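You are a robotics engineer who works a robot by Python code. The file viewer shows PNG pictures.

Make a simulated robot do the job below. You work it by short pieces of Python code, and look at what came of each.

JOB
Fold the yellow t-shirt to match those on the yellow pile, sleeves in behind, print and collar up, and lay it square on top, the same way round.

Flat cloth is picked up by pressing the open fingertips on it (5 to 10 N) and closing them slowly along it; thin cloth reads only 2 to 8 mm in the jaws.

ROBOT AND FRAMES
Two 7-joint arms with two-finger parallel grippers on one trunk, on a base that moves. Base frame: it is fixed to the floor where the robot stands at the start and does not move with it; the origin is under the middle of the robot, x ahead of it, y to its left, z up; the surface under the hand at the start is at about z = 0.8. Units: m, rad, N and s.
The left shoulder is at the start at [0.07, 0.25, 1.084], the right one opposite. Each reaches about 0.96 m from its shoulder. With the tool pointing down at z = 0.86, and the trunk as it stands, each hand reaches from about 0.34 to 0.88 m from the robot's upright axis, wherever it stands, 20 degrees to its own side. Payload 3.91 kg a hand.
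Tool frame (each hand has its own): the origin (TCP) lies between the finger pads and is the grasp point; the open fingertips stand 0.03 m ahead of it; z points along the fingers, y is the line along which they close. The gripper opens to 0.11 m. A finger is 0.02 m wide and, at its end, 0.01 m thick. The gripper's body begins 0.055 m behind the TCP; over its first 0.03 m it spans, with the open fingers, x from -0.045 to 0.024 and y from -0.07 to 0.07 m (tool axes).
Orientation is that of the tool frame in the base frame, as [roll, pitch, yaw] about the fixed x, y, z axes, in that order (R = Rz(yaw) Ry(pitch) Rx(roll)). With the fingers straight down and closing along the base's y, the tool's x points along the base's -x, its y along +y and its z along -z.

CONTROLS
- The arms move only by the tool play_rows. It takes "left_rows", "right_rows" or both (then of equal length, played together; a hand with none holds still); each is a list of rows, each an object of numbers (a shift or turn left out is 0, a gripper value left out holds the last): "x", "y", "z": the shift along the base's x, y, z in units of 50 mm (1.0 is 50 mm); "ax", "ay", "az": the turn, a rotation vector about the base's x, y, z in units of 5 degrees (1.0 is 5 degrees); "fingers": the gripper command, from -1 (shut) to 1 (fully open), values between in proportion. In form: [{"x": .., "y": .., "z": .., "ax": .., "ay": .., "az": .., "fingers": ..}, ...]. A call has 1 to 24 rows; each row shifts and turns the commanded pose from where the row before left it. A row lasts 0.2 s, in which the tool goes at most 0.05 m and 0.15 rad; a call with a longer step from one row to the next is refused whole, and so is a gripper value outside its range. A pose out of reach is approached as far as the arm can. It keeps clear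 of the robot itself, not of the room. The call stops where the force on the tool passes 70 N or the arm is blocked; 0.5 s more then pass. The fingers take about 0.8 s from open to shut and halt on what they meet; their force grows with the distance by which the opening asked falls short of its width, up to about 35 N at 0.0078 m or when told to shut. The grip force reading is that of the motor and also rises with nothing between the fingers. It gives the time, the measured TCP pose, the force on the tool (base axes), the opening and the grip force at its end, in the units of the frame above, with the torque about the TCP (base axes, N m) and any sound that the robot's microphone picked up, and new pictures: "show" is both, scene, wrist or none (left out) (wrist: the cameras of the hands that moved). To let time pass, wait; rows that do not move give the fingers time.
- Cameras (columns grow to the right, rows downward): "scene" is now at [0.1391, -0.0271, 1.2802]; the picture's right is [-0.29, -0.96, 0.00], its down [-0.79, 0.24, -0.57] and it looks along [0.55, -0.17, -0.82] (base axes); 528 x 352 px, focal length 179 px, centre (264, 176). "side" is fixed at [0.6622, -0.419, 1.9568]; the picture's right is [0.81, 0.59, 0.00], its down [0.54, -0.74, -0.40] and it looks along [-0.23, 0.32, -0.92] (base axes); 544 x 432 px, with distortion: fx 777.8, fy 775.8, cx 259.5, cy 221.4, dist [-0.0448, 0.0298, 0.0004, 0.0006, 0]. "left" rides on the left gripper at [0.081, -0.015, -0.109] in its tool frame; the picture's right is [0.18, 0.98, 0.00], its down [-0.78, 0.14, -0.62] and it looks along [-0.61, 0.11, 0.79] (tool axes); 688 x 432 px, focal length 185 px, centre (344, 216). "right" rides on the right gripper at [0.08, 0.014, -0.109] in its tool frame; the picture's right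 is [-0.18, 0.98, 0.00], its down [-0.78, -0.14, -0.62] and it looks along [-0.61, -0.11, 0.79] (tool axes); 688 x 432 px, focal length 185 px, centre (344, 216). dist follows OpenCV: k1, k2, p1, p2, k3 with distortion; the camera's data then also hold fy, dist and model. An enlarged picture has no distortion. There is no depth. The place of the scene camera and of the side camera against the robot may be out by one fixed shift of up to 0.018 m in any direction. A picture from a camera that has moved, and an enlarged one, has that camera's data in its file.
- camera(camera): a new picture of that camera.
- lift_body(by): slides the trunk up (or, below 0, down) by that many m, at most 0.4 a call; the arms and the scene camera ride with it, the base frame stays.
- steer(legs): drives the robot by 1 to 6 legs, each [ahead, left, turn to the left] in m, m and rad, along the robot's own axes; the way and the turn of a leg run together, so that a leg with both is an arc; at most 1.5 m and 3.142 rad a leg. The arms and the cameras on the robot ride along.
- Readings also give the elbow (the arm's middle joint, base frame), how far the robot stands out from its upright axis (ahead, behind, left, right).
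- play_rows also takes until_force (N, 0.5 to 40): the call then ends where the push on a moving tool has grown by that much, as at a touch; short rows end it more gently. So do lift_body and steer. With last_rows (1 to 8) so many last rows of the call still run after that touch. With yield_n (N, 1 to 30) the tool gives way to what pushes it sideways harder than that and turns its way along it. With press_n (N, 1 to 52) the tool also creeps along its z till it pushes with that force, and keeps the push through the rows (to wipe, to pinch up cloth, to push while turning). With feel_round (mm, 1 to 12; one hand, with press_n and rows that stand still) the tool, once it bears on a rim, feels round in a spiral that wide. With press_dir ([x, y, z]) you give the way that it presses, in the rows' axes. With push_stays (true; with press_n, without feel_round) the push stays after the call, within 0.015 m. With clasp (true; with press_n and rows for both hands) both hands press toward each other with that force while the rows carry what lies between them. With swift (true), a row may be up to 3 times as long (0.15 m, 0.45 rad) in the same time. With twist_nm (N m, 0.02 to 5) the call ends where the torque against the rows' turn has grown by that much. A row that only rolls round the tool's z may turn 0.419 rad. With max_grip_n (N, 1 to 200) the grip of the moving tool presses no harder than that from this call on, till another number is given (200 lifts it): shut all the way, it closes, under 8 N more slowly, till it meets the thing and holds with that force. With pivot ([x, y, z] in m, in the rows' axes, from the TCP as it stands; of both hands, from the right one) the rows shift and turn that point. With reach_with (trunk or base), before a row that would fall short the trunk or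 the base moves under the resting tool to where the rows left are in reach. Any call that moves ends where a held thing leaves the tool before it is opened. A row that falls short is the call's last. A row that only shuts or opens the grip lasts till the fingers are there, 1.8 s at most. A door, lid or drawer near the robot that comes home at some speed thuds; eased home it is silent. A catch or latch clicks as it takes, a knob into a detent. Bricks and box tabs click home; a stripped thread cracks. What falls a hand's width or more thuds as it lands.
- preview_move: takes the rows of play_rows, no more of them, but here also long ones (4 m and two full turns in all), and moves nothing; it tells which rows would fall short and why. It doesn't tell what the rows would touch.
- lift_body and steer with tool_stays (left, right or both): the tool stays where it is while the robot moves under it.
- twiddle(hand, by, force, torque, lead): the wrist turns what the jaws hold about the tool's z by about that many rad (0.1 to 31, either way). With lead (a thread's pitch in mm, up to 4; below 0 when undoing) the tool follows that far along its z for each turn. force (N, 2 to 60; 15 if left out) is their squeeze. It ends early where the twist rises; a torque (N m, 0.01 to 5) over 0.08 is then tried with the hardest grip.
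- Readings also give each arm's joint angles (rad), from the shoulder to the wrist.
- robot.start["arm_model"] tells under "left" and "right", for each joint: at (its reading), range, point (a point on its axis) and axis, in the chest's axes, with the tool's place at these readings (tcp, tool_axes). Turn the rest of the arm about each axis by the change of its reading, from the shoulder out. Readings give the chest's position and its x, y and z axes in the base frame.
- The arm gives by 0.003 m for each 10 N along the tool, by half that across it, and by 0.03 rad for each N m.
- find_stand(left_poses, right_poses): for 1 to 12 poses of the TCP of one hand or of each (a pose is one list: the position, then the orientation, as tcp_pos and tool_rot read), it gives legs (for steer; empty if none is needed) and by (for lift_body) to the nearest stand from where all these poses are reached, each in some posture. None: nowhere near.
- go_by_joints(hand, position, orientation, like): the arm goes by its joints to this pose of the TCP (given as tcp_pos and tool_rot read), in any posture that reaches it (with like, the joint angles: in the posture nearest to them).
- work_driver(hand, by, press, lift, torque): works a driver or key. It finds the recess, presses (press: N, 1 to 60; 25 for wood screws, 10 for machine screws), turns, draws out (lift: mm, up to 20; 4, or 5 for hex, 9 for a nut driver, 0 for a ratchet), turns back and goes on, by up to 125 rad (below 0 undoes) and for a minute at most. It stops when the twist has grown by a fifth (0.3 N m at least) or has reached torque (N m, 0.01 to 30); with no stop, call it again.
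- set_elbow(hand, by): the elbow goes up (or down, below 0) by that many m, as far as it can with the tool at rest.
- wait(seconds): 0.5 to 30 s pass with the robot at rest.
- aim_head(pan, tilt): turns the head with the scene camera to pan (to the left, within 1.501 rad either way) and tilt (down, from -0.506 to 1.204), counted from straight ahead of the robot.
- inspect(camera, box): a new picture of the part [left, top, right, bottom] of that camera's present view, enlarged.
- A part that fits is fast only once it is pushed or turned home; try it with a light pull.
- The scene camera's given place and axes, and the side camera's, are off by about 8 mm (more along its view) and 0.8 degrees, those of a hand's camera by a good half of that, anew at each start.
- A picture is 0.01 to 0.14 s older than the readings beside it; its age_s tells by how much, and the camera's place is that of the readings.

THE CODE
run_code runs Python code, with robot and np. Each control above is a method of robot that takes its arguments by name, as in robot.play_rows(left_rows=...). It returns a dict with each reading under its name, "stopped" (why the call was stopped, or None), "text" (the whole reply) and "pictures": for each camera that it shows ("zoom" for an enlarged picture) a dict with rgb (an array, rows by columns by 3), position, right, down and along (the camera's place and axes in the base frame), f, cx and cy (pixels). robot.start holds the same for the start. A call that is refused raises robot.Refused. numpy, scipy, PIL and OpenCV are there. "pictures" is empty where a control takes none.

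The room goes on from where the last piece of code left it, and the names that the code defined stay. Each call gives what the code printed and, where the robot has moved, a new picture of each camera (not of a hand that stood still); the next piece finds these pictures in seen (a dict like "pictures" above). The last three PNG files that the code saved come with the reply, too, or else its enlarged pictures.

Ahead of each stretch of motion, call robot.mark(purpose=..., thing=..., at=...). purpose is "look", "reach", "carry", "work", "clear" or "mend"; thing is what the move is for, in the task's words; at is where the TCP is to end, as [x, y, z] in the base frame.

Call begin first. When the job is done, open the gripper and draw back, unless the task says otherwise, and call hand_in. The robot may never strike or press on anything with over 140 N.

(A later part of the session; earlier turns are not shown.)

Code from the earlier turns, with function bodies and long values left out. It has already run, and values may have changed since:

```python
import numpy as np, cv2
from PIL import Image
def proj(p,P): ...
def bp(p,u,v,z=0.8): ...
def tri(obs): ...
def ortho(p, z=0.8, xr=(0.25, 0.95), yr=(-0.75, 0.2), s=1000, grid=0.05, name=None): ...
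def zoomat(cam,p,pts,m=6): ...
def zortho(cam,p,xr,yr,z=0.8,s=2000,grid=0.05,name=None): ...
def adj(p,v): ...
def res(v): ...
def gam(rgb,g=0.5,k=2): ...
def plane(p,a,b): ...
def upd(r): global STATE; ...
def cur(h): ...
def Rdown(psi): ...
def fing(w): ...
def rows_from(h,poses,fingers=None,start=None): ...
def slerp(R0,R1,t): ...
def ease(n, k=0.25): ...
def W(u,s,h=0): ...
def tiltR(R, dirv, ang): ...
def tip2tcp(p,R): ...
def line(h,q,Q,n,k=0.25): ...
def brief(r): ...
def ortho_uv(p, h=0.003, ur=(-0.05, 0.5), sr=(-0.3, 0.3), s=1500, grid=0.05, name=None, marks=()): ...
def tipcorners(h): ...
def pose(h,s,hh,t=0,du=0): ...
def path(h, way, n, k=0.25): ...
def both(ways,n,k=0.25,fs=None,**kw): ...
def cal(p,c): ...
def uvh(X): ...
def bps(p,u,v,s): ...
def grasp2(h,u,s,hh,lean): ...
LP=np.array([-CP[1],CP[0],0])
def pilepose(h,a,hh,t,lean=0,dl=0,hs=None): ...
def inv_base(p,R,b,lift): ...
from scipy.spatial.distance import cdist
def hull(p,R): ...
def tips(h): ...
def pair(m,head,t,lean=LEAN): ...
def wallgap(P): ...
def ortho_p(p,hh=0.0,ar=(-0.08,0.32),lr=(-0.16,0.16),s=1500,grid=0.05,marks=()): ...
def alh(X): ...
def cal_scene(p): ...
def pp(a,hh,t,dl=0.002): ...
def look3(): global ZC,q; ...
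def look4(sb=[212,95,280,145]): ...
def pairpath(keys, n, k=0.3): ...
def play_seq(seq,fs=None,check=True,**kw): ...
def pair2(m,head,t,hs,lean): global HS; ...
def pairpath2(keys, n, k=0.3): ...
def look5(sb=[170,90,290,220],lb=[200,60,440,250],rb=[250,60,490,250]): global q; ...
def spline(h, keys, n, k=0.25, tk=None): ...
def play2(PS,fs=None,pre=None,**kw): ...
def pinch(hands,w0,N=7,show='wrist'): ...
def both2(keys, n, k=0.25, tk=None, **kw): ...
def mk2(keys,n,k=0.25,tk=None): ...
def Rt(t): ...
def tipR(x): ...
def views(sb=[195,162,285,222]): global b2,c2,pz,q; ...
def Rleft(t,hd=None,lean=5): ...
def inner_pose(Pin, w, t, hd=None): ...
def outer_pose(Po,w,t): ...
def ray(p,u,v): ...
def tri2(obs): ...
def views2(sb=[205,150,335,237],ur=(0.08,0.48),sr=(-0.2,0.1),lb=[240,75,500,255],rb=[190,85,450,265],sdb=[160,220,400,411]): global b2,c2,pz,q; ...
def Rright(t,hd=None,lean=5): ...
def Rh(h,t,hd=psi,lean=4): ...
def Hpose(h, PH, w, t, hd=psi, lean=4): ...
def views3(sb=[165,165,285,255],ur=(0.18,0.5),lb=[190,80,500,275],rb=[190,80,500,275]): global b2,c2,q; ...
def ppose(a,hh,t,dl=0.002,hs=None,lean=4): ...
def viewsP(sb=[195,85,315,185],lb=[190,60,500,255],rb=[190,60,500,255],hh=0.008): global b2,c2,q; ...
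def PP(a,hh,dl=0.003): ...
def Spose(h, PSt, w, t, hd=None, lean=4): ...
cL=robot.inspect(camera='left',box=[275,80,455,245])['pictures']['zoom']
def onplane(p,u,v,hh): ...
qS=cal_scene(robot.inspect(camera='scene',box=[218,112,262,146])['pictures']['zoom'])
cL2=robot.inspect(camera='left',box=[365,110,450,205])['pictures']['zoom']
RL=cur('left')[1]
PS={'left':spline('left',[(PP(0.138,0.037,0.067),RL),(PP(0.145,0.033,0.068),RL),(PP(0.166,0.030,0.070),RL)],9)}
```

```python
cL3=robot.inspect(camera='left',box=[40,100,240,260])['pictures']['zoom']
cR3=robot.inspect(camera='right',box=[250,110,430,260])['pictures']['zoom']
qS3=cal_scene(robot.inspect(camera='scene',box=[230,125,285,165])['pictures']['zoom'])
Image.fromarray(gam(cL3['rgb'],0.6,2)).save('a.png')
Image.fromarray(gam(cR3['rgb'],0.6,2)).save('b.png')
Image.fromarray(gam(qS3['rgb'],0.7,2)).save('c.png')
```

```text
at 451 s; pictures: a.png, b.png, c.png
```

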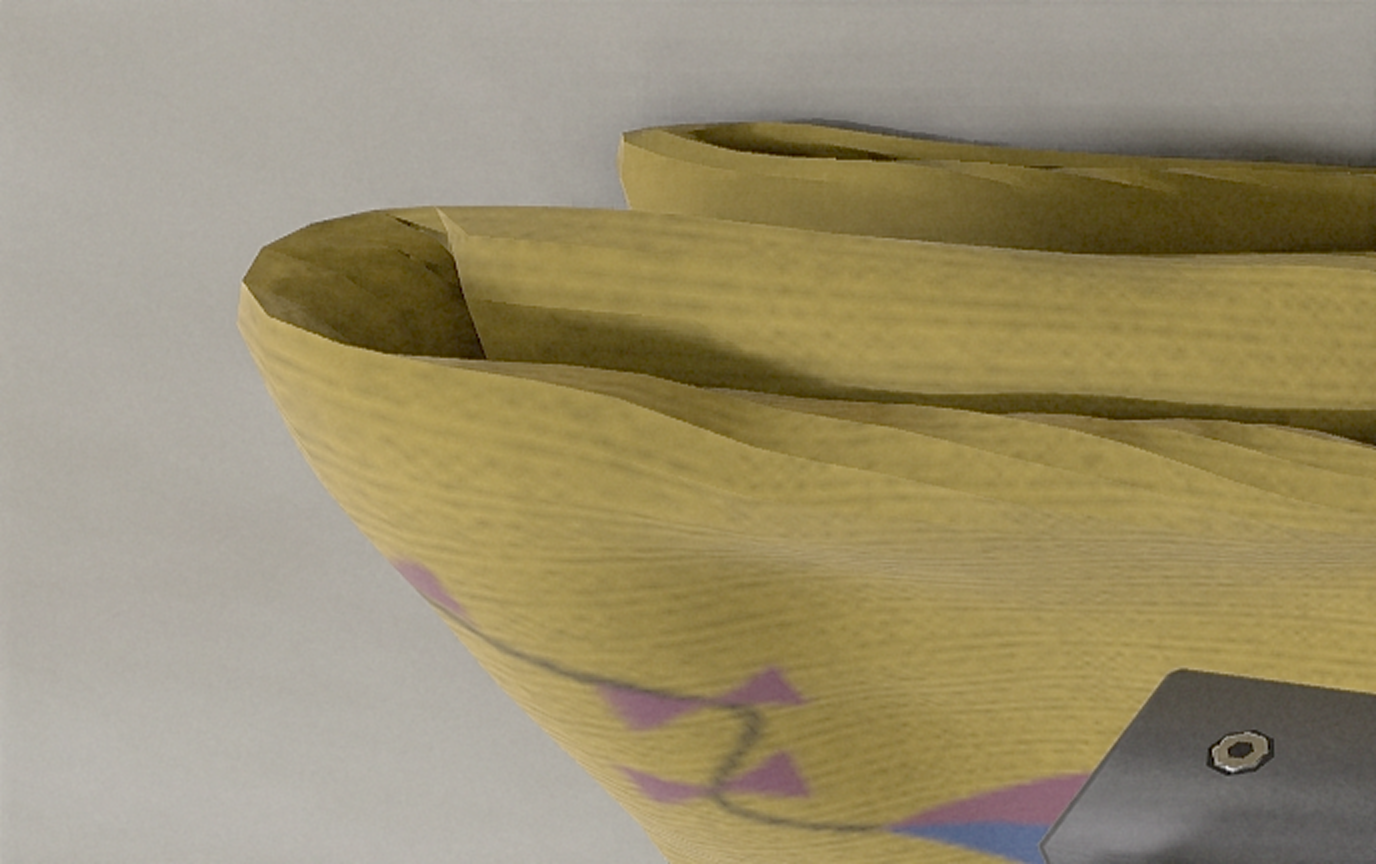

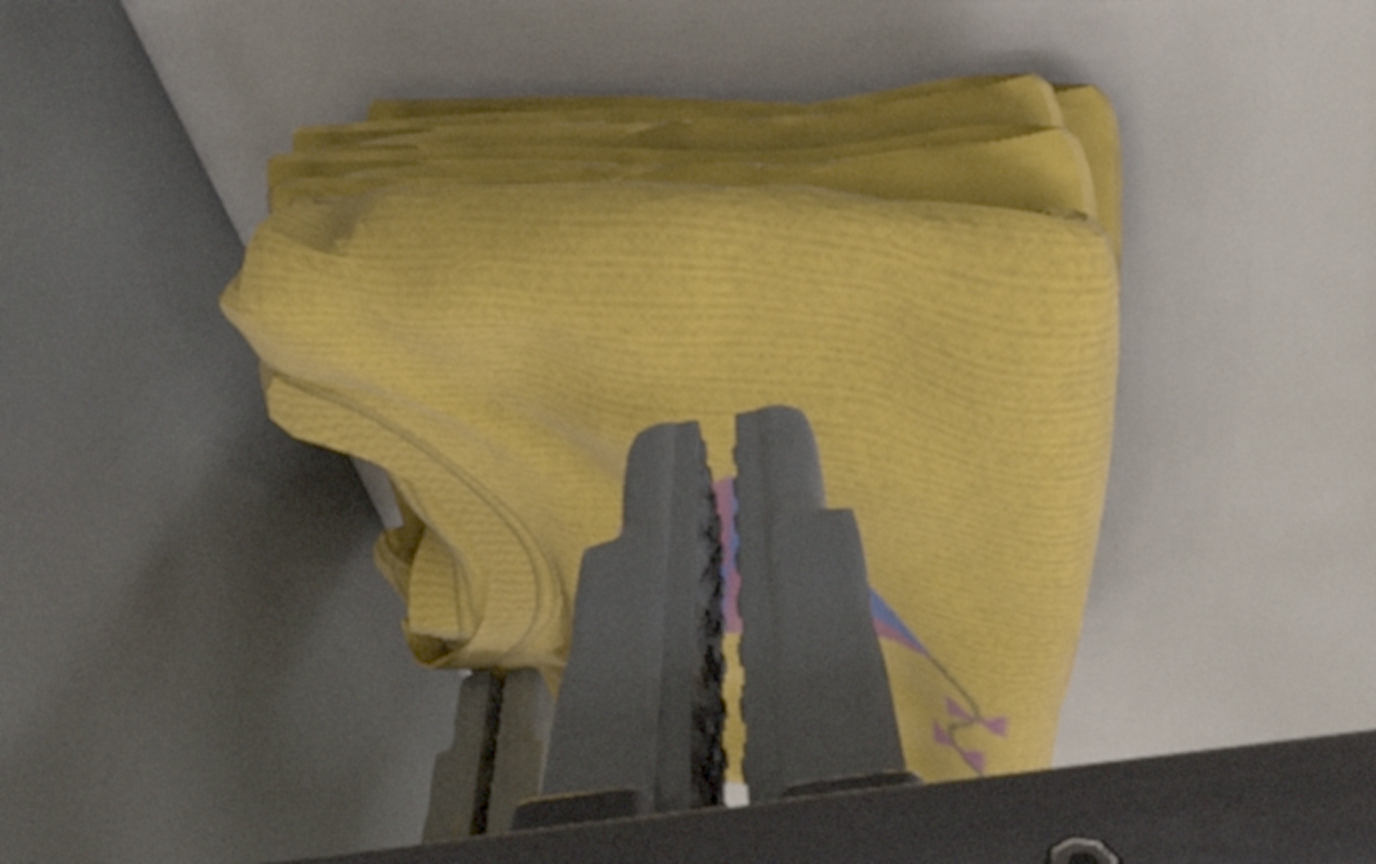

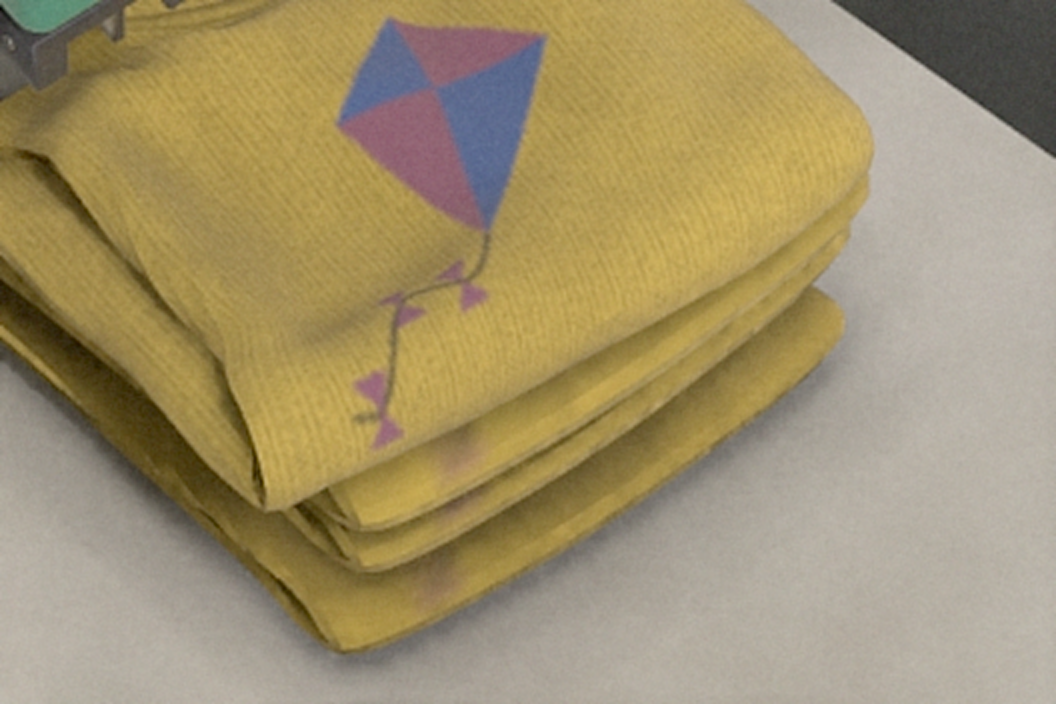

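```python
RR=cur('right')[1]
PS={'right':spline('right',[(PP(0.031,0.062,-0.043),RR),(PP(0.029,0.034,-0.040),RR)],7)}
robot.mark(purpose='reach',thing='fold edge of the yellow t-shirt',at=list(map(float,PS['right'][-1][0])))
print('gap to left',round(min(cdist(hull(*a),hull(*cur('left'))).min() for a in PS['right']),3))
r=play2(PS,show='none')
if r is not None and r['stopped'] is None:
    PS={'right':spline('right',[(PP(0.033,0.033,-0.056),RR)],5)}
    robot.mark(purpose='work',thing='square the yellow t-shirt on the pile',at=list(map(float,PS['right'][-1][0])))
    r=play2(PS,show='none')
viewsP(sb=[210,100,290,165],lb=[40,100,400,300],rb=[160,60,480,260],hh=0.04)
```

```text
gap to left 0.036
wall gap 0.174
stopped None t 452.8
left [0.7032, -0.4587, 0.9059] [2.796, 0.094, 1.442] F [-0.9, 0.8, 0.3] w 0.0036 0.3 q [1.487, -0.021, -1.84, 0.927, 1.316, -1.155, -0.093] elb [0.584, -0.0761, 1.1821]
right [0.5582, -0.5632, 0.9092] [-2.791, 0.098, -1.627] F [0.4, 0.7, 0.5] w 0.0036 0.0 q [1.374, 0.742, -1.614, 1.541, -1.752, 1.025, 1.944] elb [0.1341, -0.6569, 1.1599]
chest [0.0715, -0.0366, 1.2208] [0.0698, -0.0348, -0.526]
wall gap 0.182
stopped None t 454.1
left [0.7031, -0.4587, 0.9059] [2.796, 0.094, 1.442] F [-0.8, 0.8, 0.3] w 0.0036 0.0 q [1.487, -0.021, -1.84, 0.927, 1.316, -1.155, -0.093] elb [0.584, -0.0761, 1.1821]
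right [0.5591, -0.5801, 0.9089] [-2.789, 0.098, -1.629] F [0.5, 1.0, 0.6] w 0.0036 0.0 q [1.37, 0.749, -1.606, 1.503, -1.728, 1.023, 1.892] elb [0.131, -0.657, 1.1591]
chest [0.0715, -0.0365, 1.2208] [0.0698, -0.0348, -0.526]
left [0.1659 0.0696 0.0308] [-0.8, 0.8, 0.3] [-0.11, 0.0, -0.02] 0.0036
right [ 0.0321 -0.0566  0.0339] [0.5, 1.0, 0.6] [-0.08, 0.07, -0.04] 0.0036
at 454 s; pictures: scene, right, side, b.png, c.png, a.png
```

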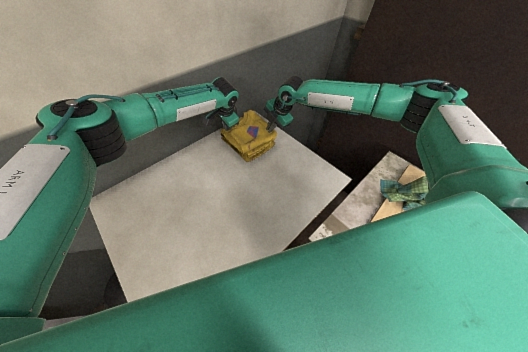

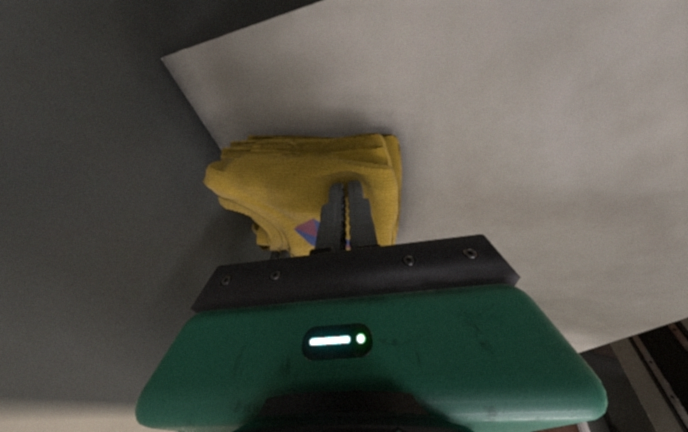

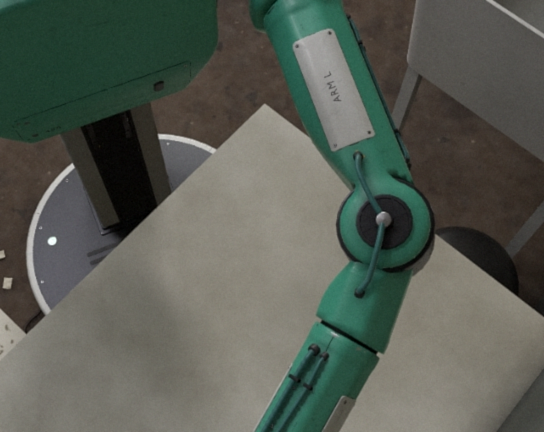

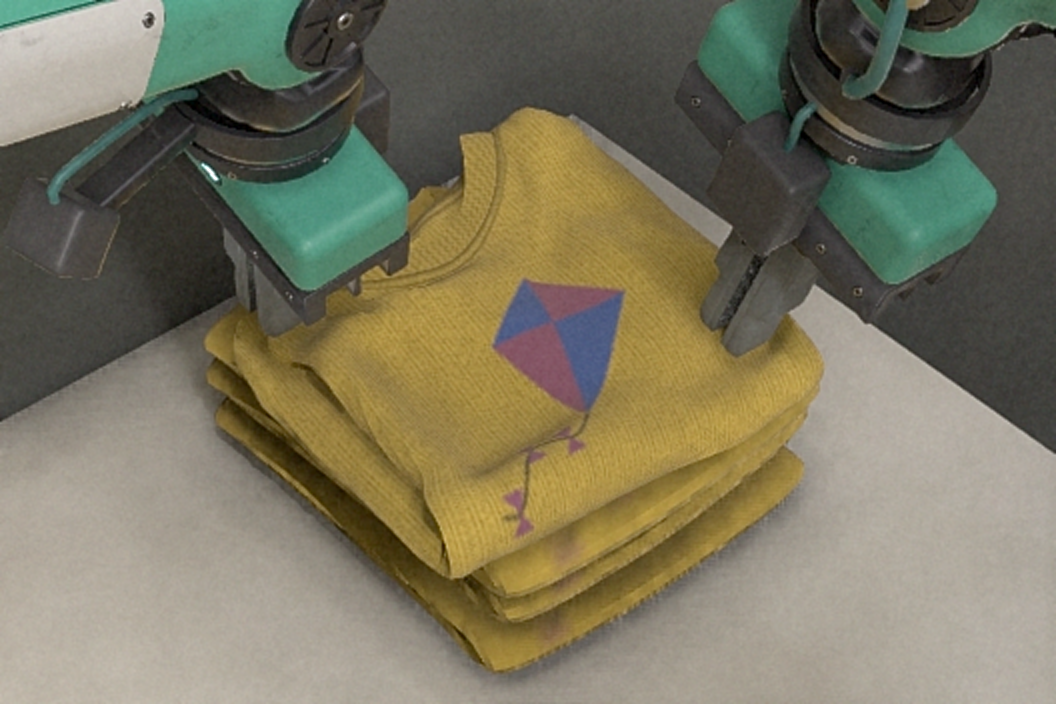

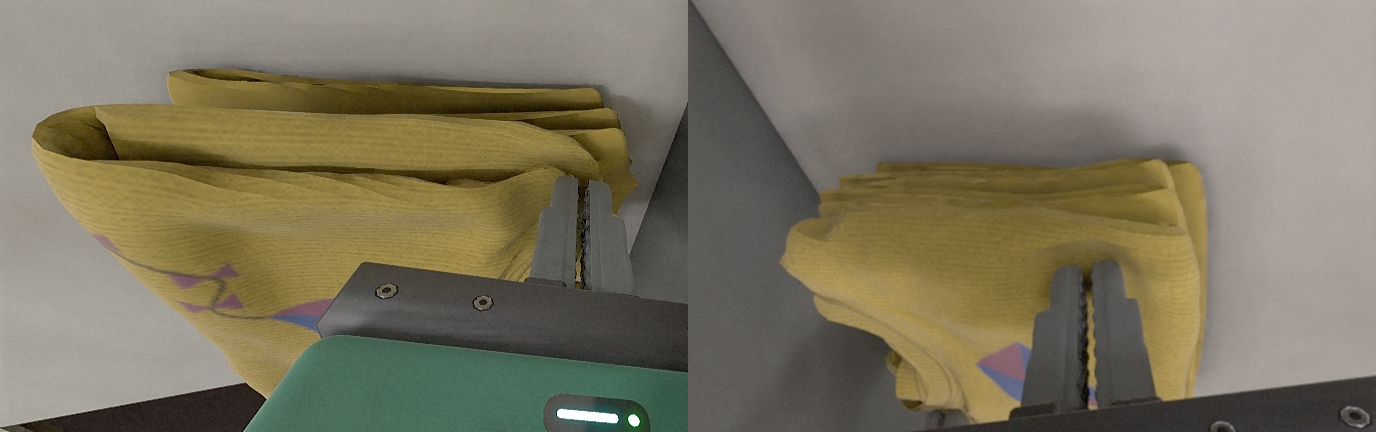

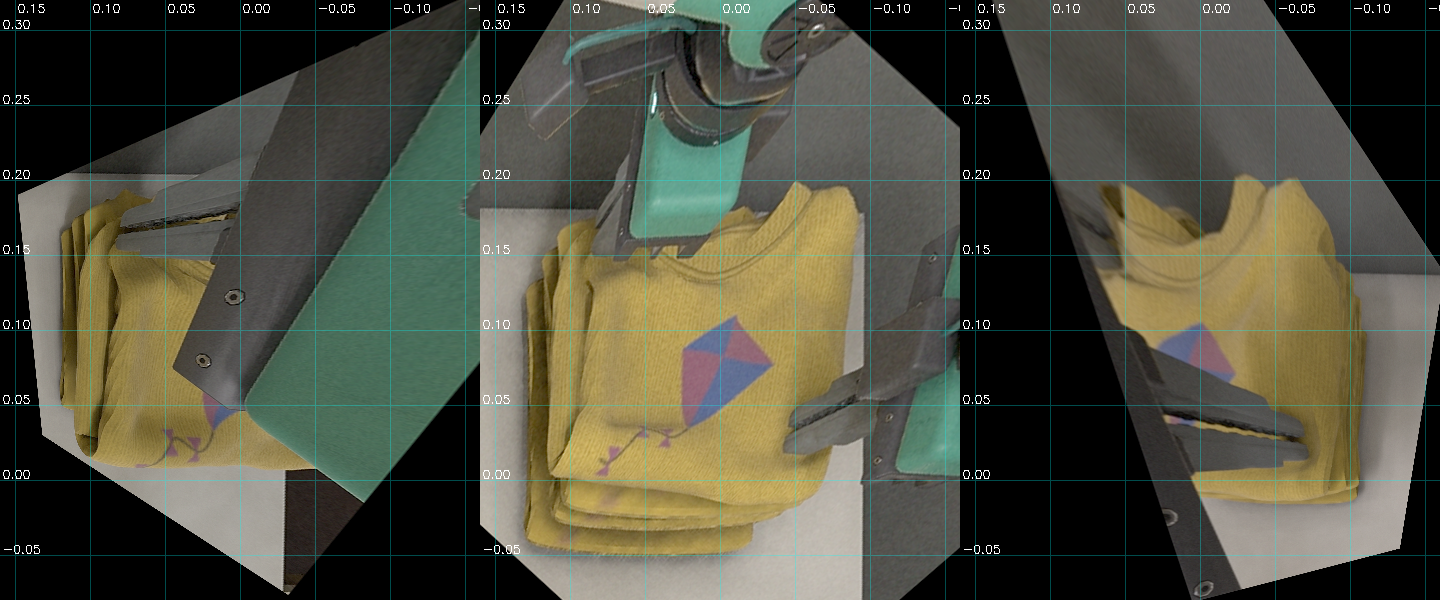

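```python
PS={'right':spline('right',[(PP(0.032,0.0275,-0.057),RR),(PP(0.034,0.027,-0.070),RR)],6)}
robot.mark(purpose='work',thing='square the yellow t-shirt on the pile',at=list(map(float,PS['right'][-1][0])))
r=play2(PS,show='none')
viewsP(sb=[210,100,290,165],lb=[40,100,400,300],rb=[160,60,480,260],hh=0.04)
```

```text
wall gap 0.181
stopped None t 455.7
left [0.703, -0.4586, 0.9059] [2.796, 0.094, 1.442] F [-1.0, 0.6, 0.1] w 0.0036 0.6 q [1.487, -0.021, -1.84, 0.927, 1.318, -1.155, -0.093] elb [0.584, -0.0761, 1.1821]
right [0.5592, -0.5927, 0.9022] [-2.789, 0.1, -1.627] F [0.4, 2.4, 2.9] w 0.0034 0.0 q [1.374, 0.75, -1.625, 1.468, -1.7, 1.002, 1.852] elb [0.1309, -0.658, 1.159]
chest [0.0714, -0.0364, 1.22] [0.0698, -0.0348, -0.526]
left [0.1658 0.0697 0.0308] [-1.0, 0.6, 0.1] [-0.1, -0.04, -0.01] 0.0036
right [ 0.0332 -0.0691  0.0272] [0.4, 2.4, 2.9] [-0.04, 0.07, -0.05] 0.0034
at 456 s; pictures: scene, right, side, b.png, c.png, a.png
```

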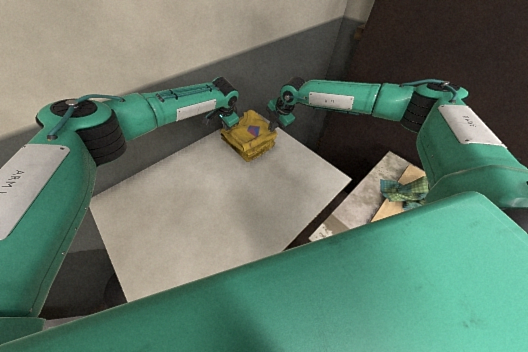

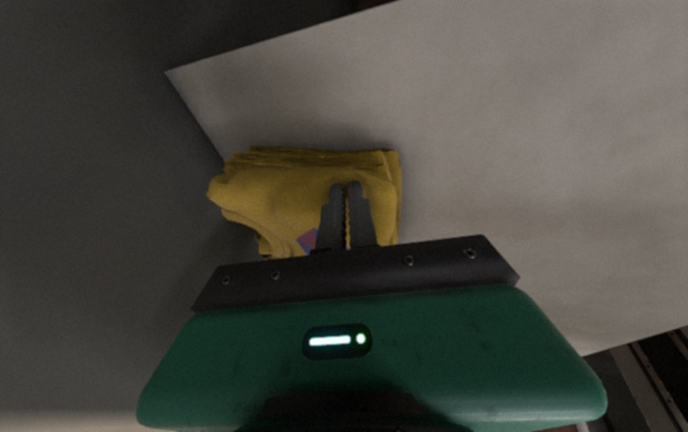

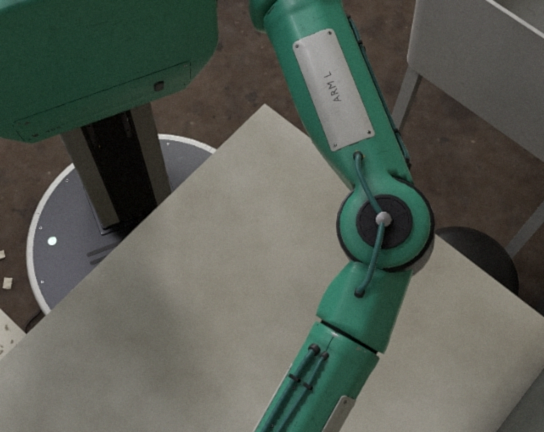

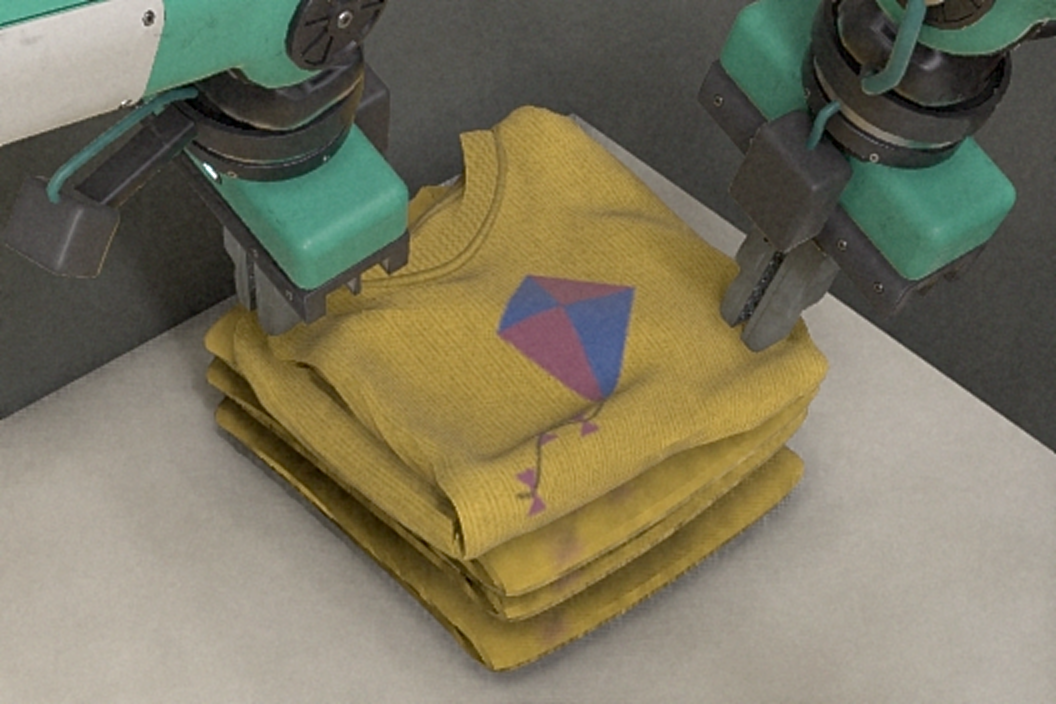

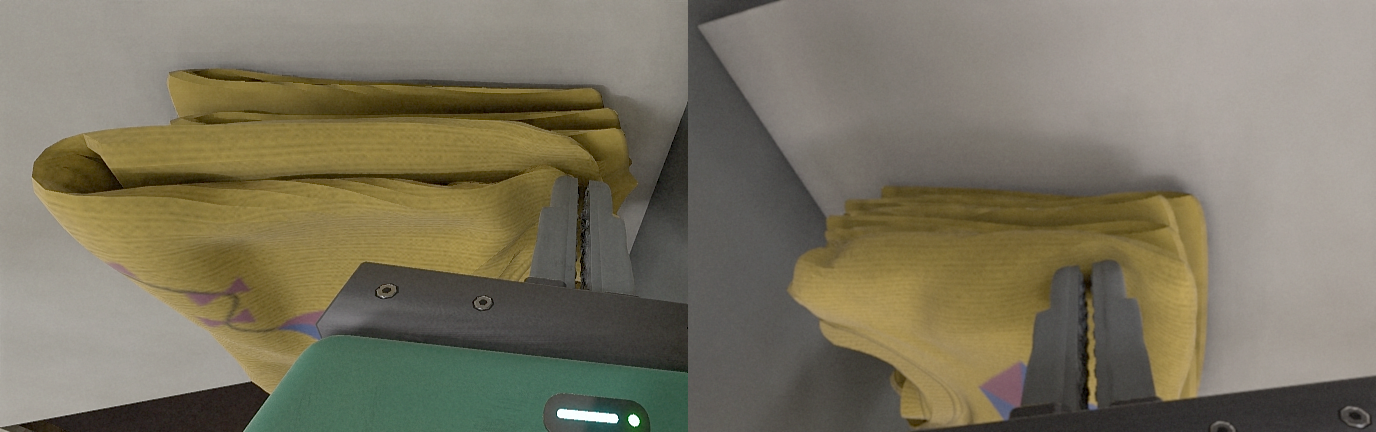

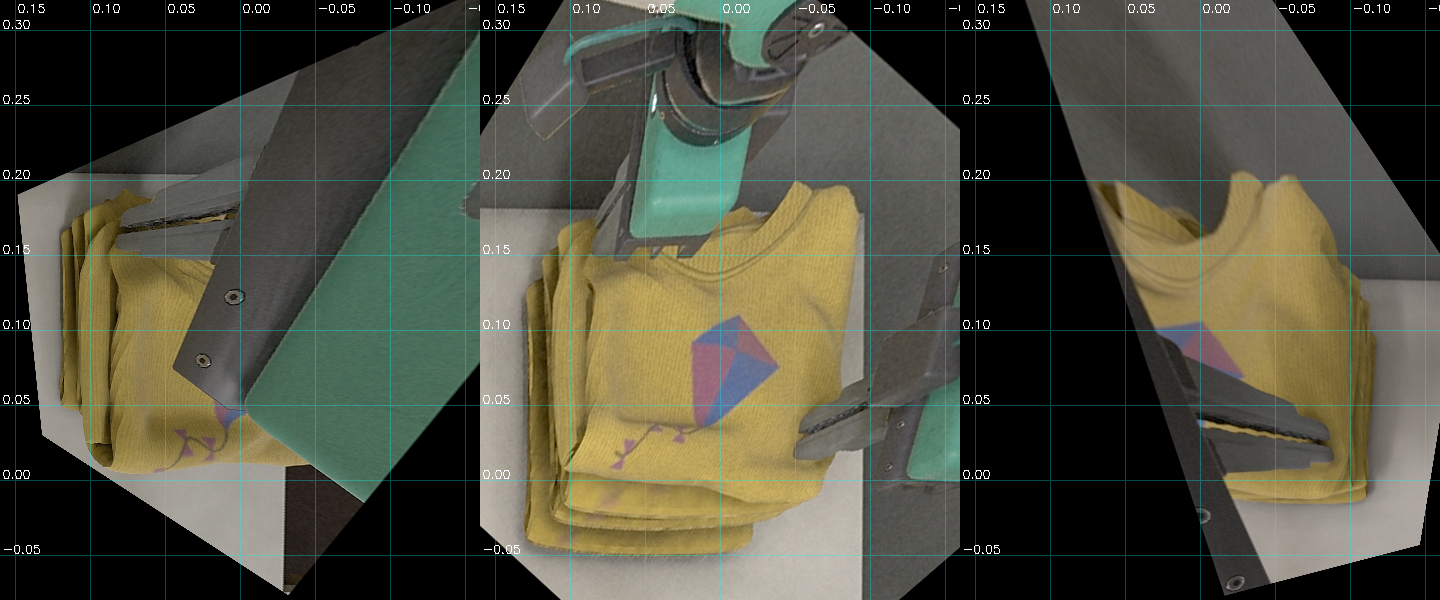

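```python
tl,tr=tips('left'),tips('right')
n=12
PS={'left':spline('left',[(tl+[0,0,0.03],RL),(tl+[0,0,0.06]+0.004*LP,RL),(PP(0.13,0.13,0.13),RL),(PP(0.09,0.15,0.21),RL)],n),
    'right':spline('right',[(tr+[0,0,0.03],RR),(tr+[0,0,0.06],RR),(PP(0.015,0.13,-0.11),RR),(PP(-0.01,0.15,-0.16),RR)],n)}
fs={}
for h in PS:
    f=[]
    for p,R in PS[h]:
        hh=alh(p+0.03*R[:,2])[2]
        f.append(None if hh<0.09 else 1.0)
    fs[h]=f
    print(h,[tuple(alh(p+0.03*R[:,2]).round(3)) for p,R in PS[h]],f)
robot.mark(purpose='clear',thing='folded yellow t-shirt on the pile',at=list(map(float,PS['left'][-1][0])))
r=play2(PS,fs=fs,show='none')
viewsP(sb=[210,100,290,165],lb=[200,120,460,300],rb=[160,100,420,280],hh=0.04)
```

```text
left [(np.float64(0.166), np.float64(0.07), np.float64(0.038)), (np.float64(0.166), np.float64(0.07), np.float64(0.053)), (np.float64(0.166), np.float64(0.071), np.float64(0.077)), (np.float64(0.165), np.float64(0.076), np.float64(0.096)), (np.float64(0.156), np.float64(0.09), np.float64(0.11)), (np.float64(0.143), np.float64(0.11), np.float64(0.122)), (np.float64(0.13), np.float64(0.13), np.float64(0.13)), (np.float64(0.12), np.float64(0.149), np.float64(0.137)), (np.float64(0.109), np.float64(0.169), np.float64(0.143)), (np.float64(0.1), np.float64(0.189), np.float64(0.148)), (np.float64(0.093), np.float64(0.203), np.float64(0.149)), (np.float64(0.09), np.float64(0.21), np.float64(0.15))] [None, None, None, 1.0, 1.0, 1.0, 1.0, 1.0, 1.0, 1.0, 1.0, 1.0]
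right [(np.float64(0.033), np.float64(-0.069), np.float64(0.033)), (np.float64(0.033), np.float64(-0.069), np.float64(0.045)), (np.float64(0.033), np.float64(-0.069), np.float64(0.063)), (np.float64(0.033), np.float64(-0.069), np.float64(0.082)), (np.float64(0.032), np.float64(-0.072), np.float64(0.097)), (np.float64(0.027), np.float64(-0.084), np.float64(0.111)), (np.float64(0.02), np.float64(-0.099), np.float64(0.123)), (np.float64(0.013), np.float64(-0.114), np.float64(0.132)), (np.float64(0.006), np.float64(-0.128), np.float64(0.14)), (np.float64(-0.002), np.float64(-0.144), np.float64(0.146)), (np.float64(-0.007), np.float64(-0.155), np.float64(0.149)), (np.float64(-0.01), np.float64(-0.16), np.float64(0.15))] [None, None, None, None, 1.0, 1.0, 1.0, 1.0, 1.0, 1.0, 1.0, 1.0]
min gap 0.064
wall gap 0.049
stopped None t 459.3
left [0.6387, -0.3122, 1.0249] [2.798, 0.099, 1.438] F [-0.1, 0.5, -0.6] w 0.1098 0.1 q [1.723, 0.389, -1.803, 1.709, 1.321, -1.337, 0.213] elb [0.644, 0.0749, 1.2739]
right [0.5103, -0.6808, 1.0238] [-2.789, 0.1, -1.628] F [0.5, 0.7, 0.5] w 0.11 0.1 q [1.52, 0.922, -1.536, 1.47, -1.532, 1.201, 1.651] elb [0.0702, -0.6777, 1.2078]
chest [0.0716, -0.0364, 1.2203] [0.0698, -0.0348, -0.526]
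left [0.0901 0.2104 0.1498] [-0.1, 0.5, -0.6] [-0.09, -0.03, -0.01] 0.1098
right [-0.0086 -0.1608  0.1488] [0.5, 0.7, 0.5] [-0.08, 0.08, -0.04] 0.11
at 459 s; pictures: scene, right, left, side, b.png, c.png, a.png
```

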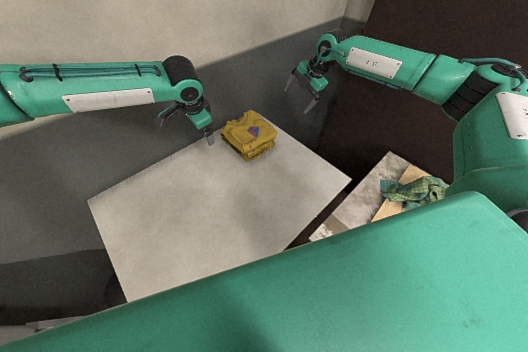

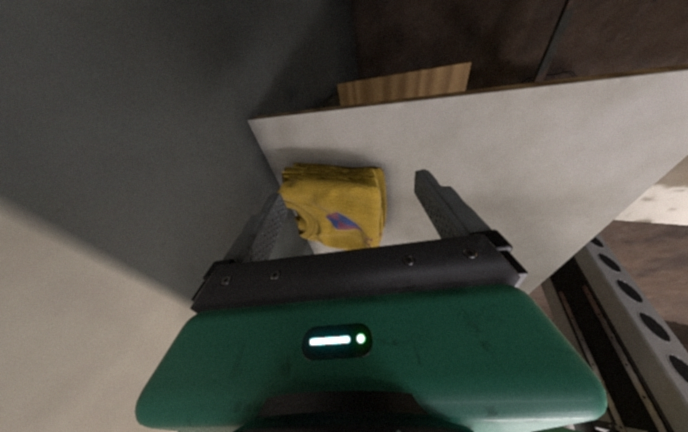

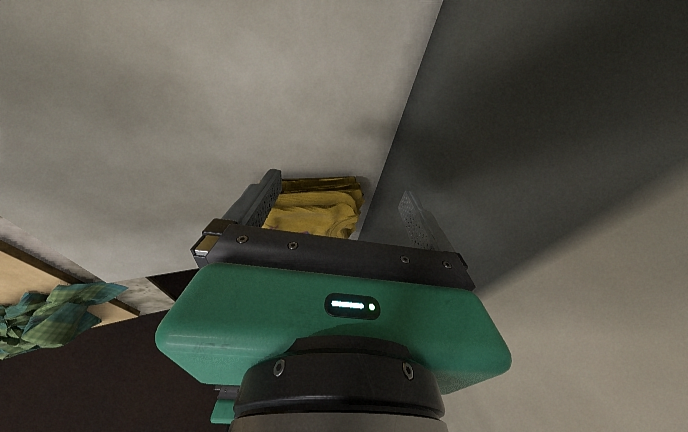

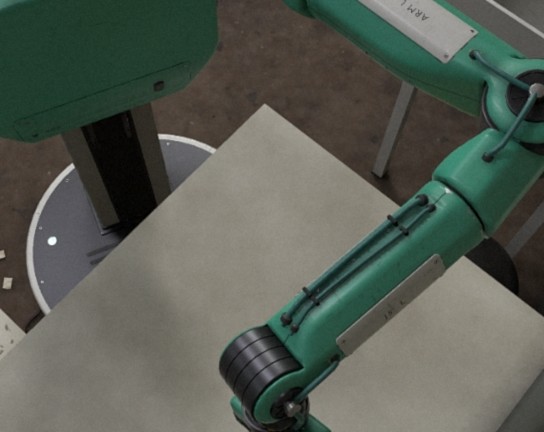

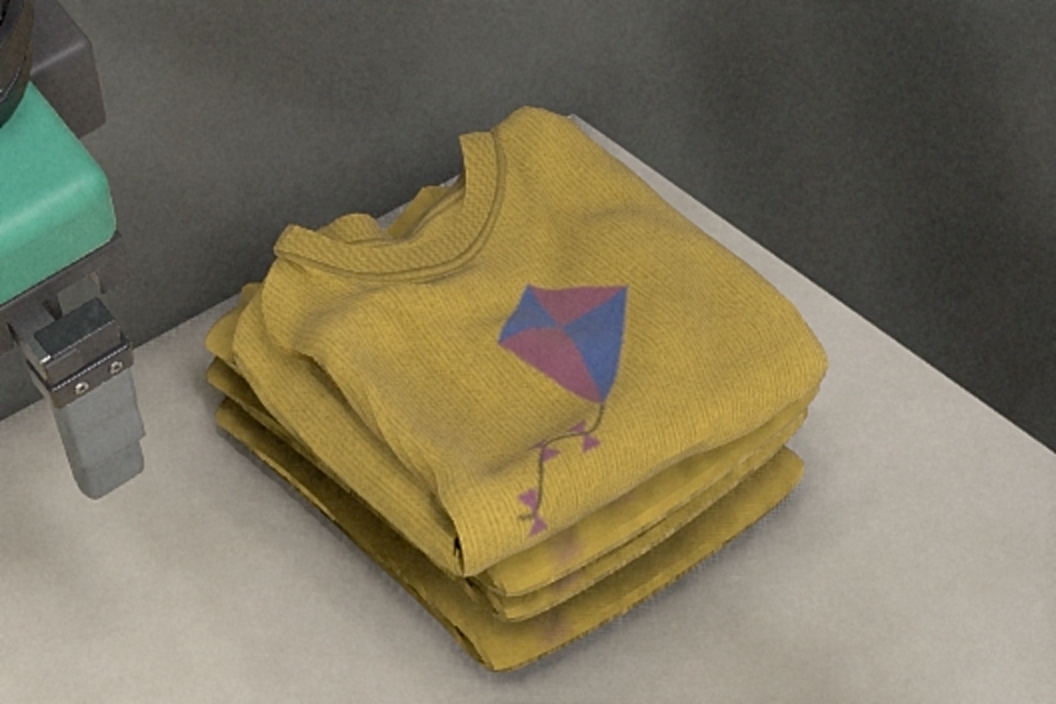

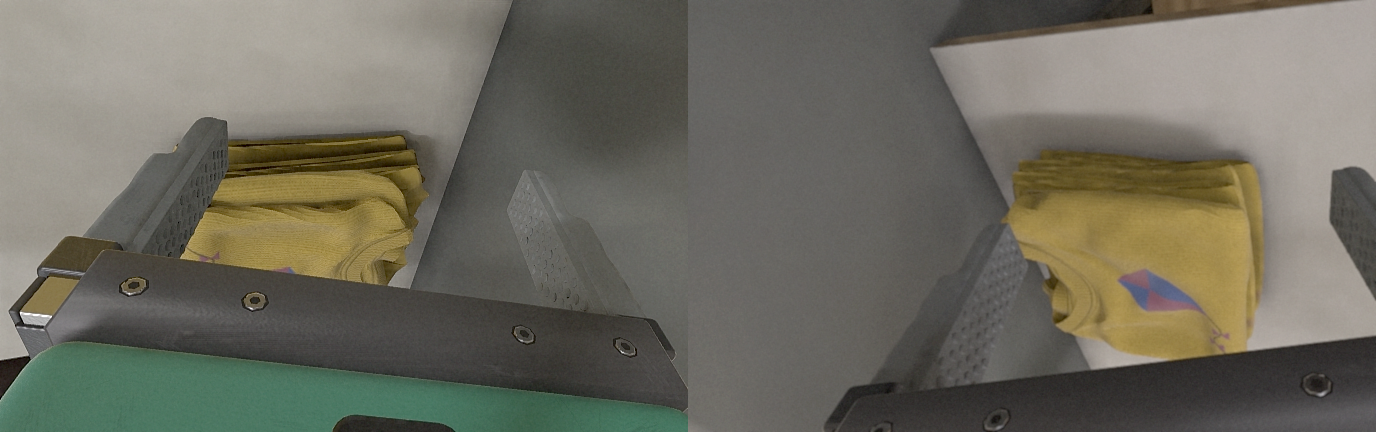

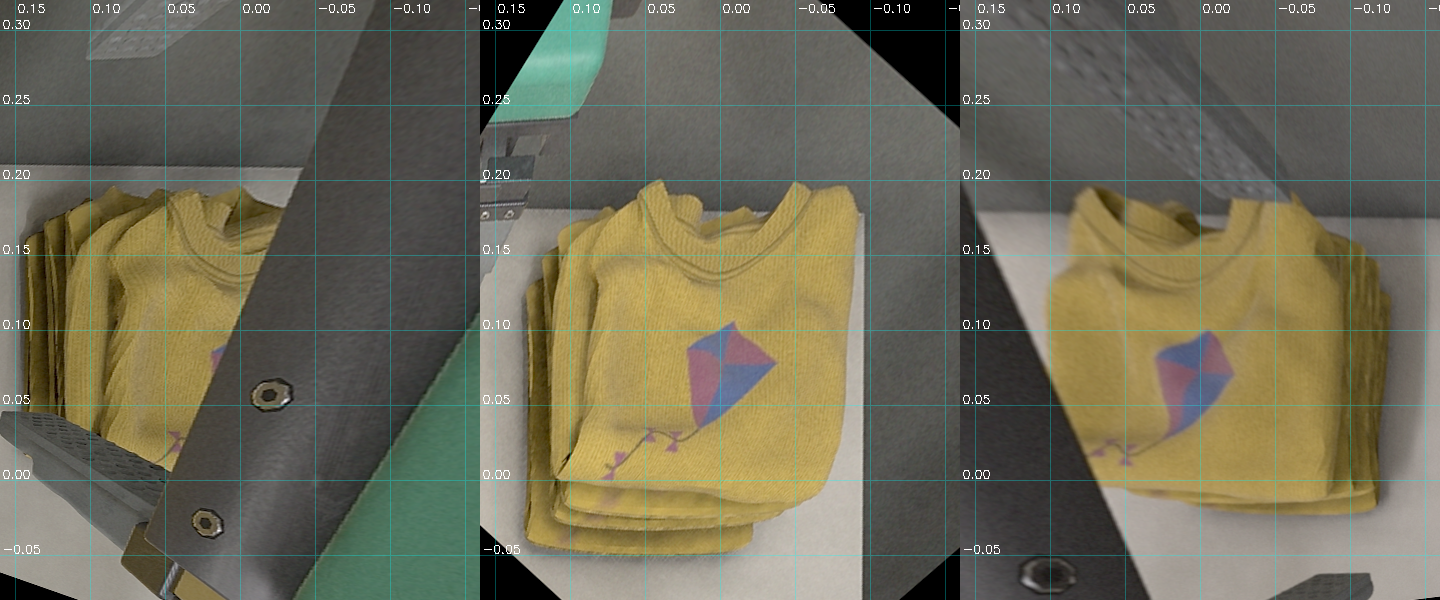

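```python
s0=robot.start['pictures']['scene']
print(s0['rgb'].shape, s0['position'])
qF=cal_scene(robot.inspect(camera='scene',box=[218,104,284,164])['pictures']['zoom'])
cRF=robot.inspect(camera='right',box=[265,155,400,255])['pictures']['zoom']
cLF=robot.inspect(camera='left',box=[255,165,380,245])['pictures']['zoom']
Image.fromarray(gam(qF['rgb'],0.75,2)).save('a.png')
Image.fromarray(np.vstack([gam(cRF['rgb'],0.6,1),gam(cLF['rgb'],0.6,1)])).resize((1032,1296),Image.BICUBIC).save('b.png')
s0d={k:(np.array(v) if k in('position','right','down','along') else v) for k,v in s0.items()}
Image.fromarray(np.hstack([ortho_p(s0d,0.008),ortho_p(qF,0.008),ortho_p(qF,0.035)])).save('c.png')
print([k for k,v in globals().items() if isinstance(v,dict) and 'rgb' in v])
```

```text
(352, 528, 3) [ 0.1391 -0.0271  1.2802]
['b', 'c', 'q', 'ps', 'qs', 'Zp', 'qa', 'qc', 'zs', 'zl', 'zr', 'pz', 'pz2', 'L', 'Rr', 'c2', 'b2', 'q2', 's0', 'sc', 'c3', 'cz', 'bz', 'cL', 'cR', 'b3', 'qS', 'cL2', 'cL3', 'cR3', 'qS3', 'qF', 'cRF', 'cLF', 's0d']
at 459 s; pictures: a.png, b.png, c.png
```

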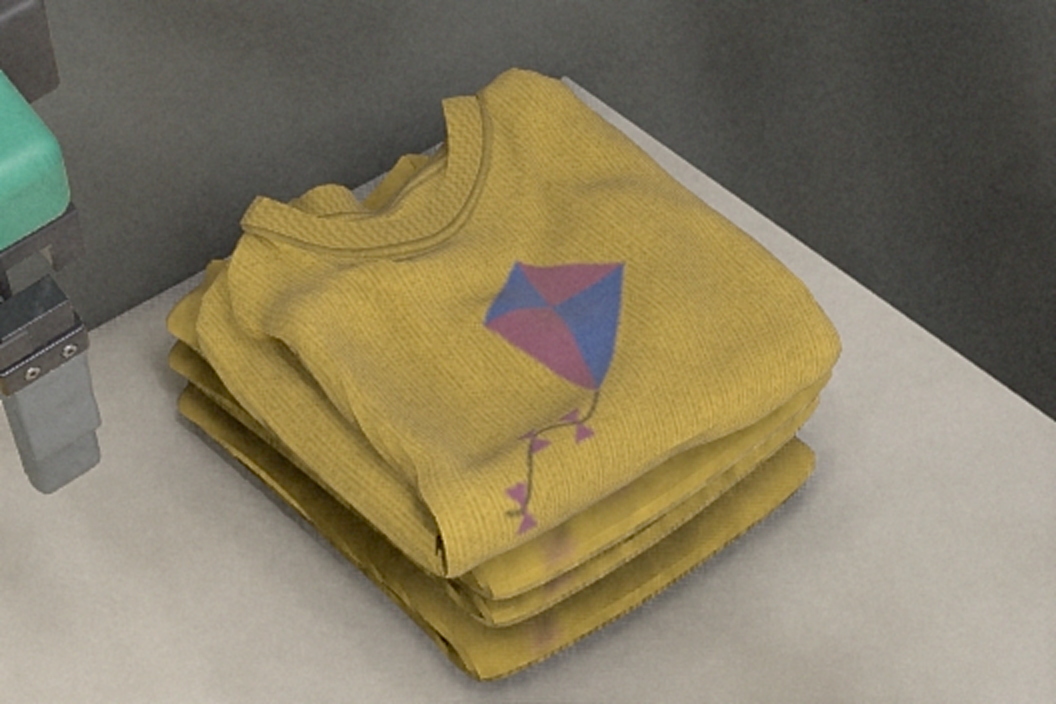

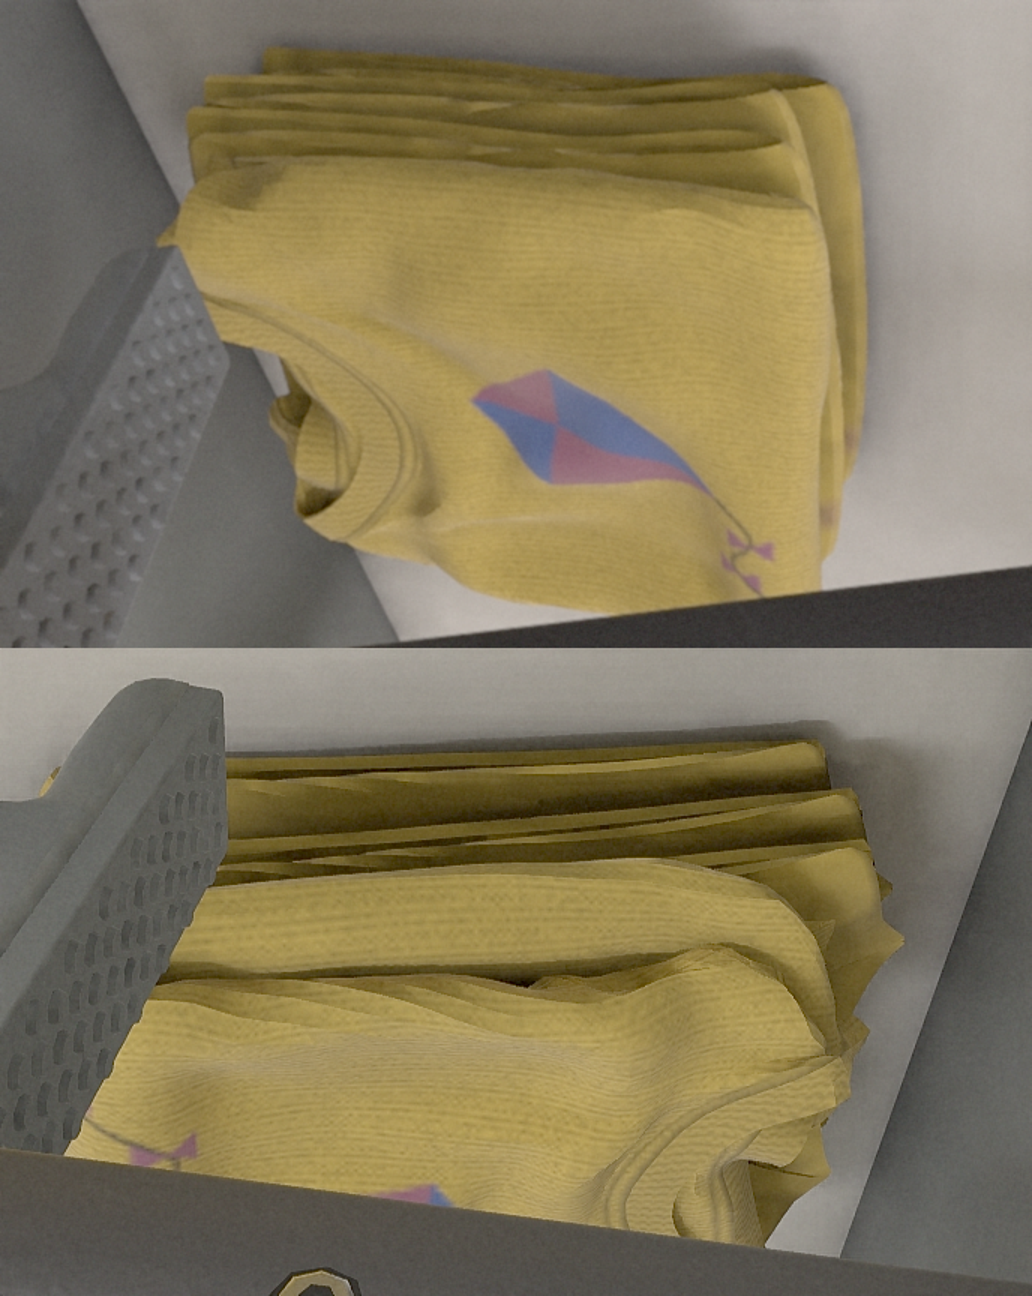

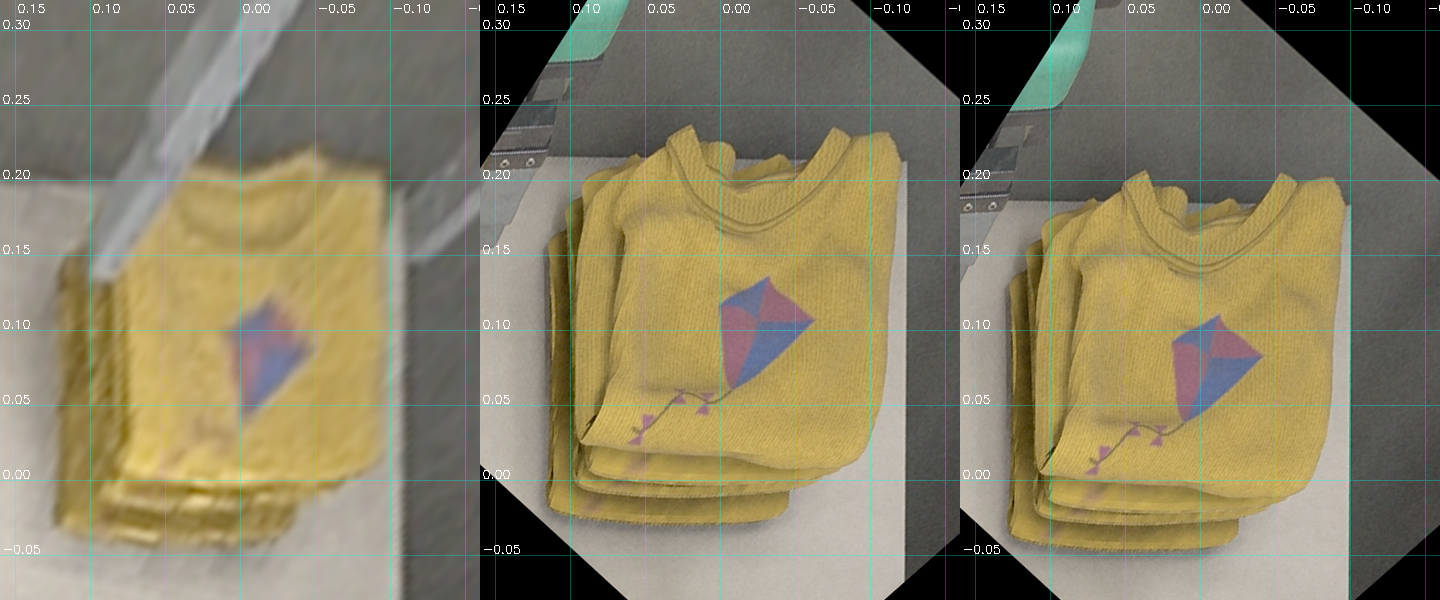

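Request:
hand_in()

```text
Handed in.
```

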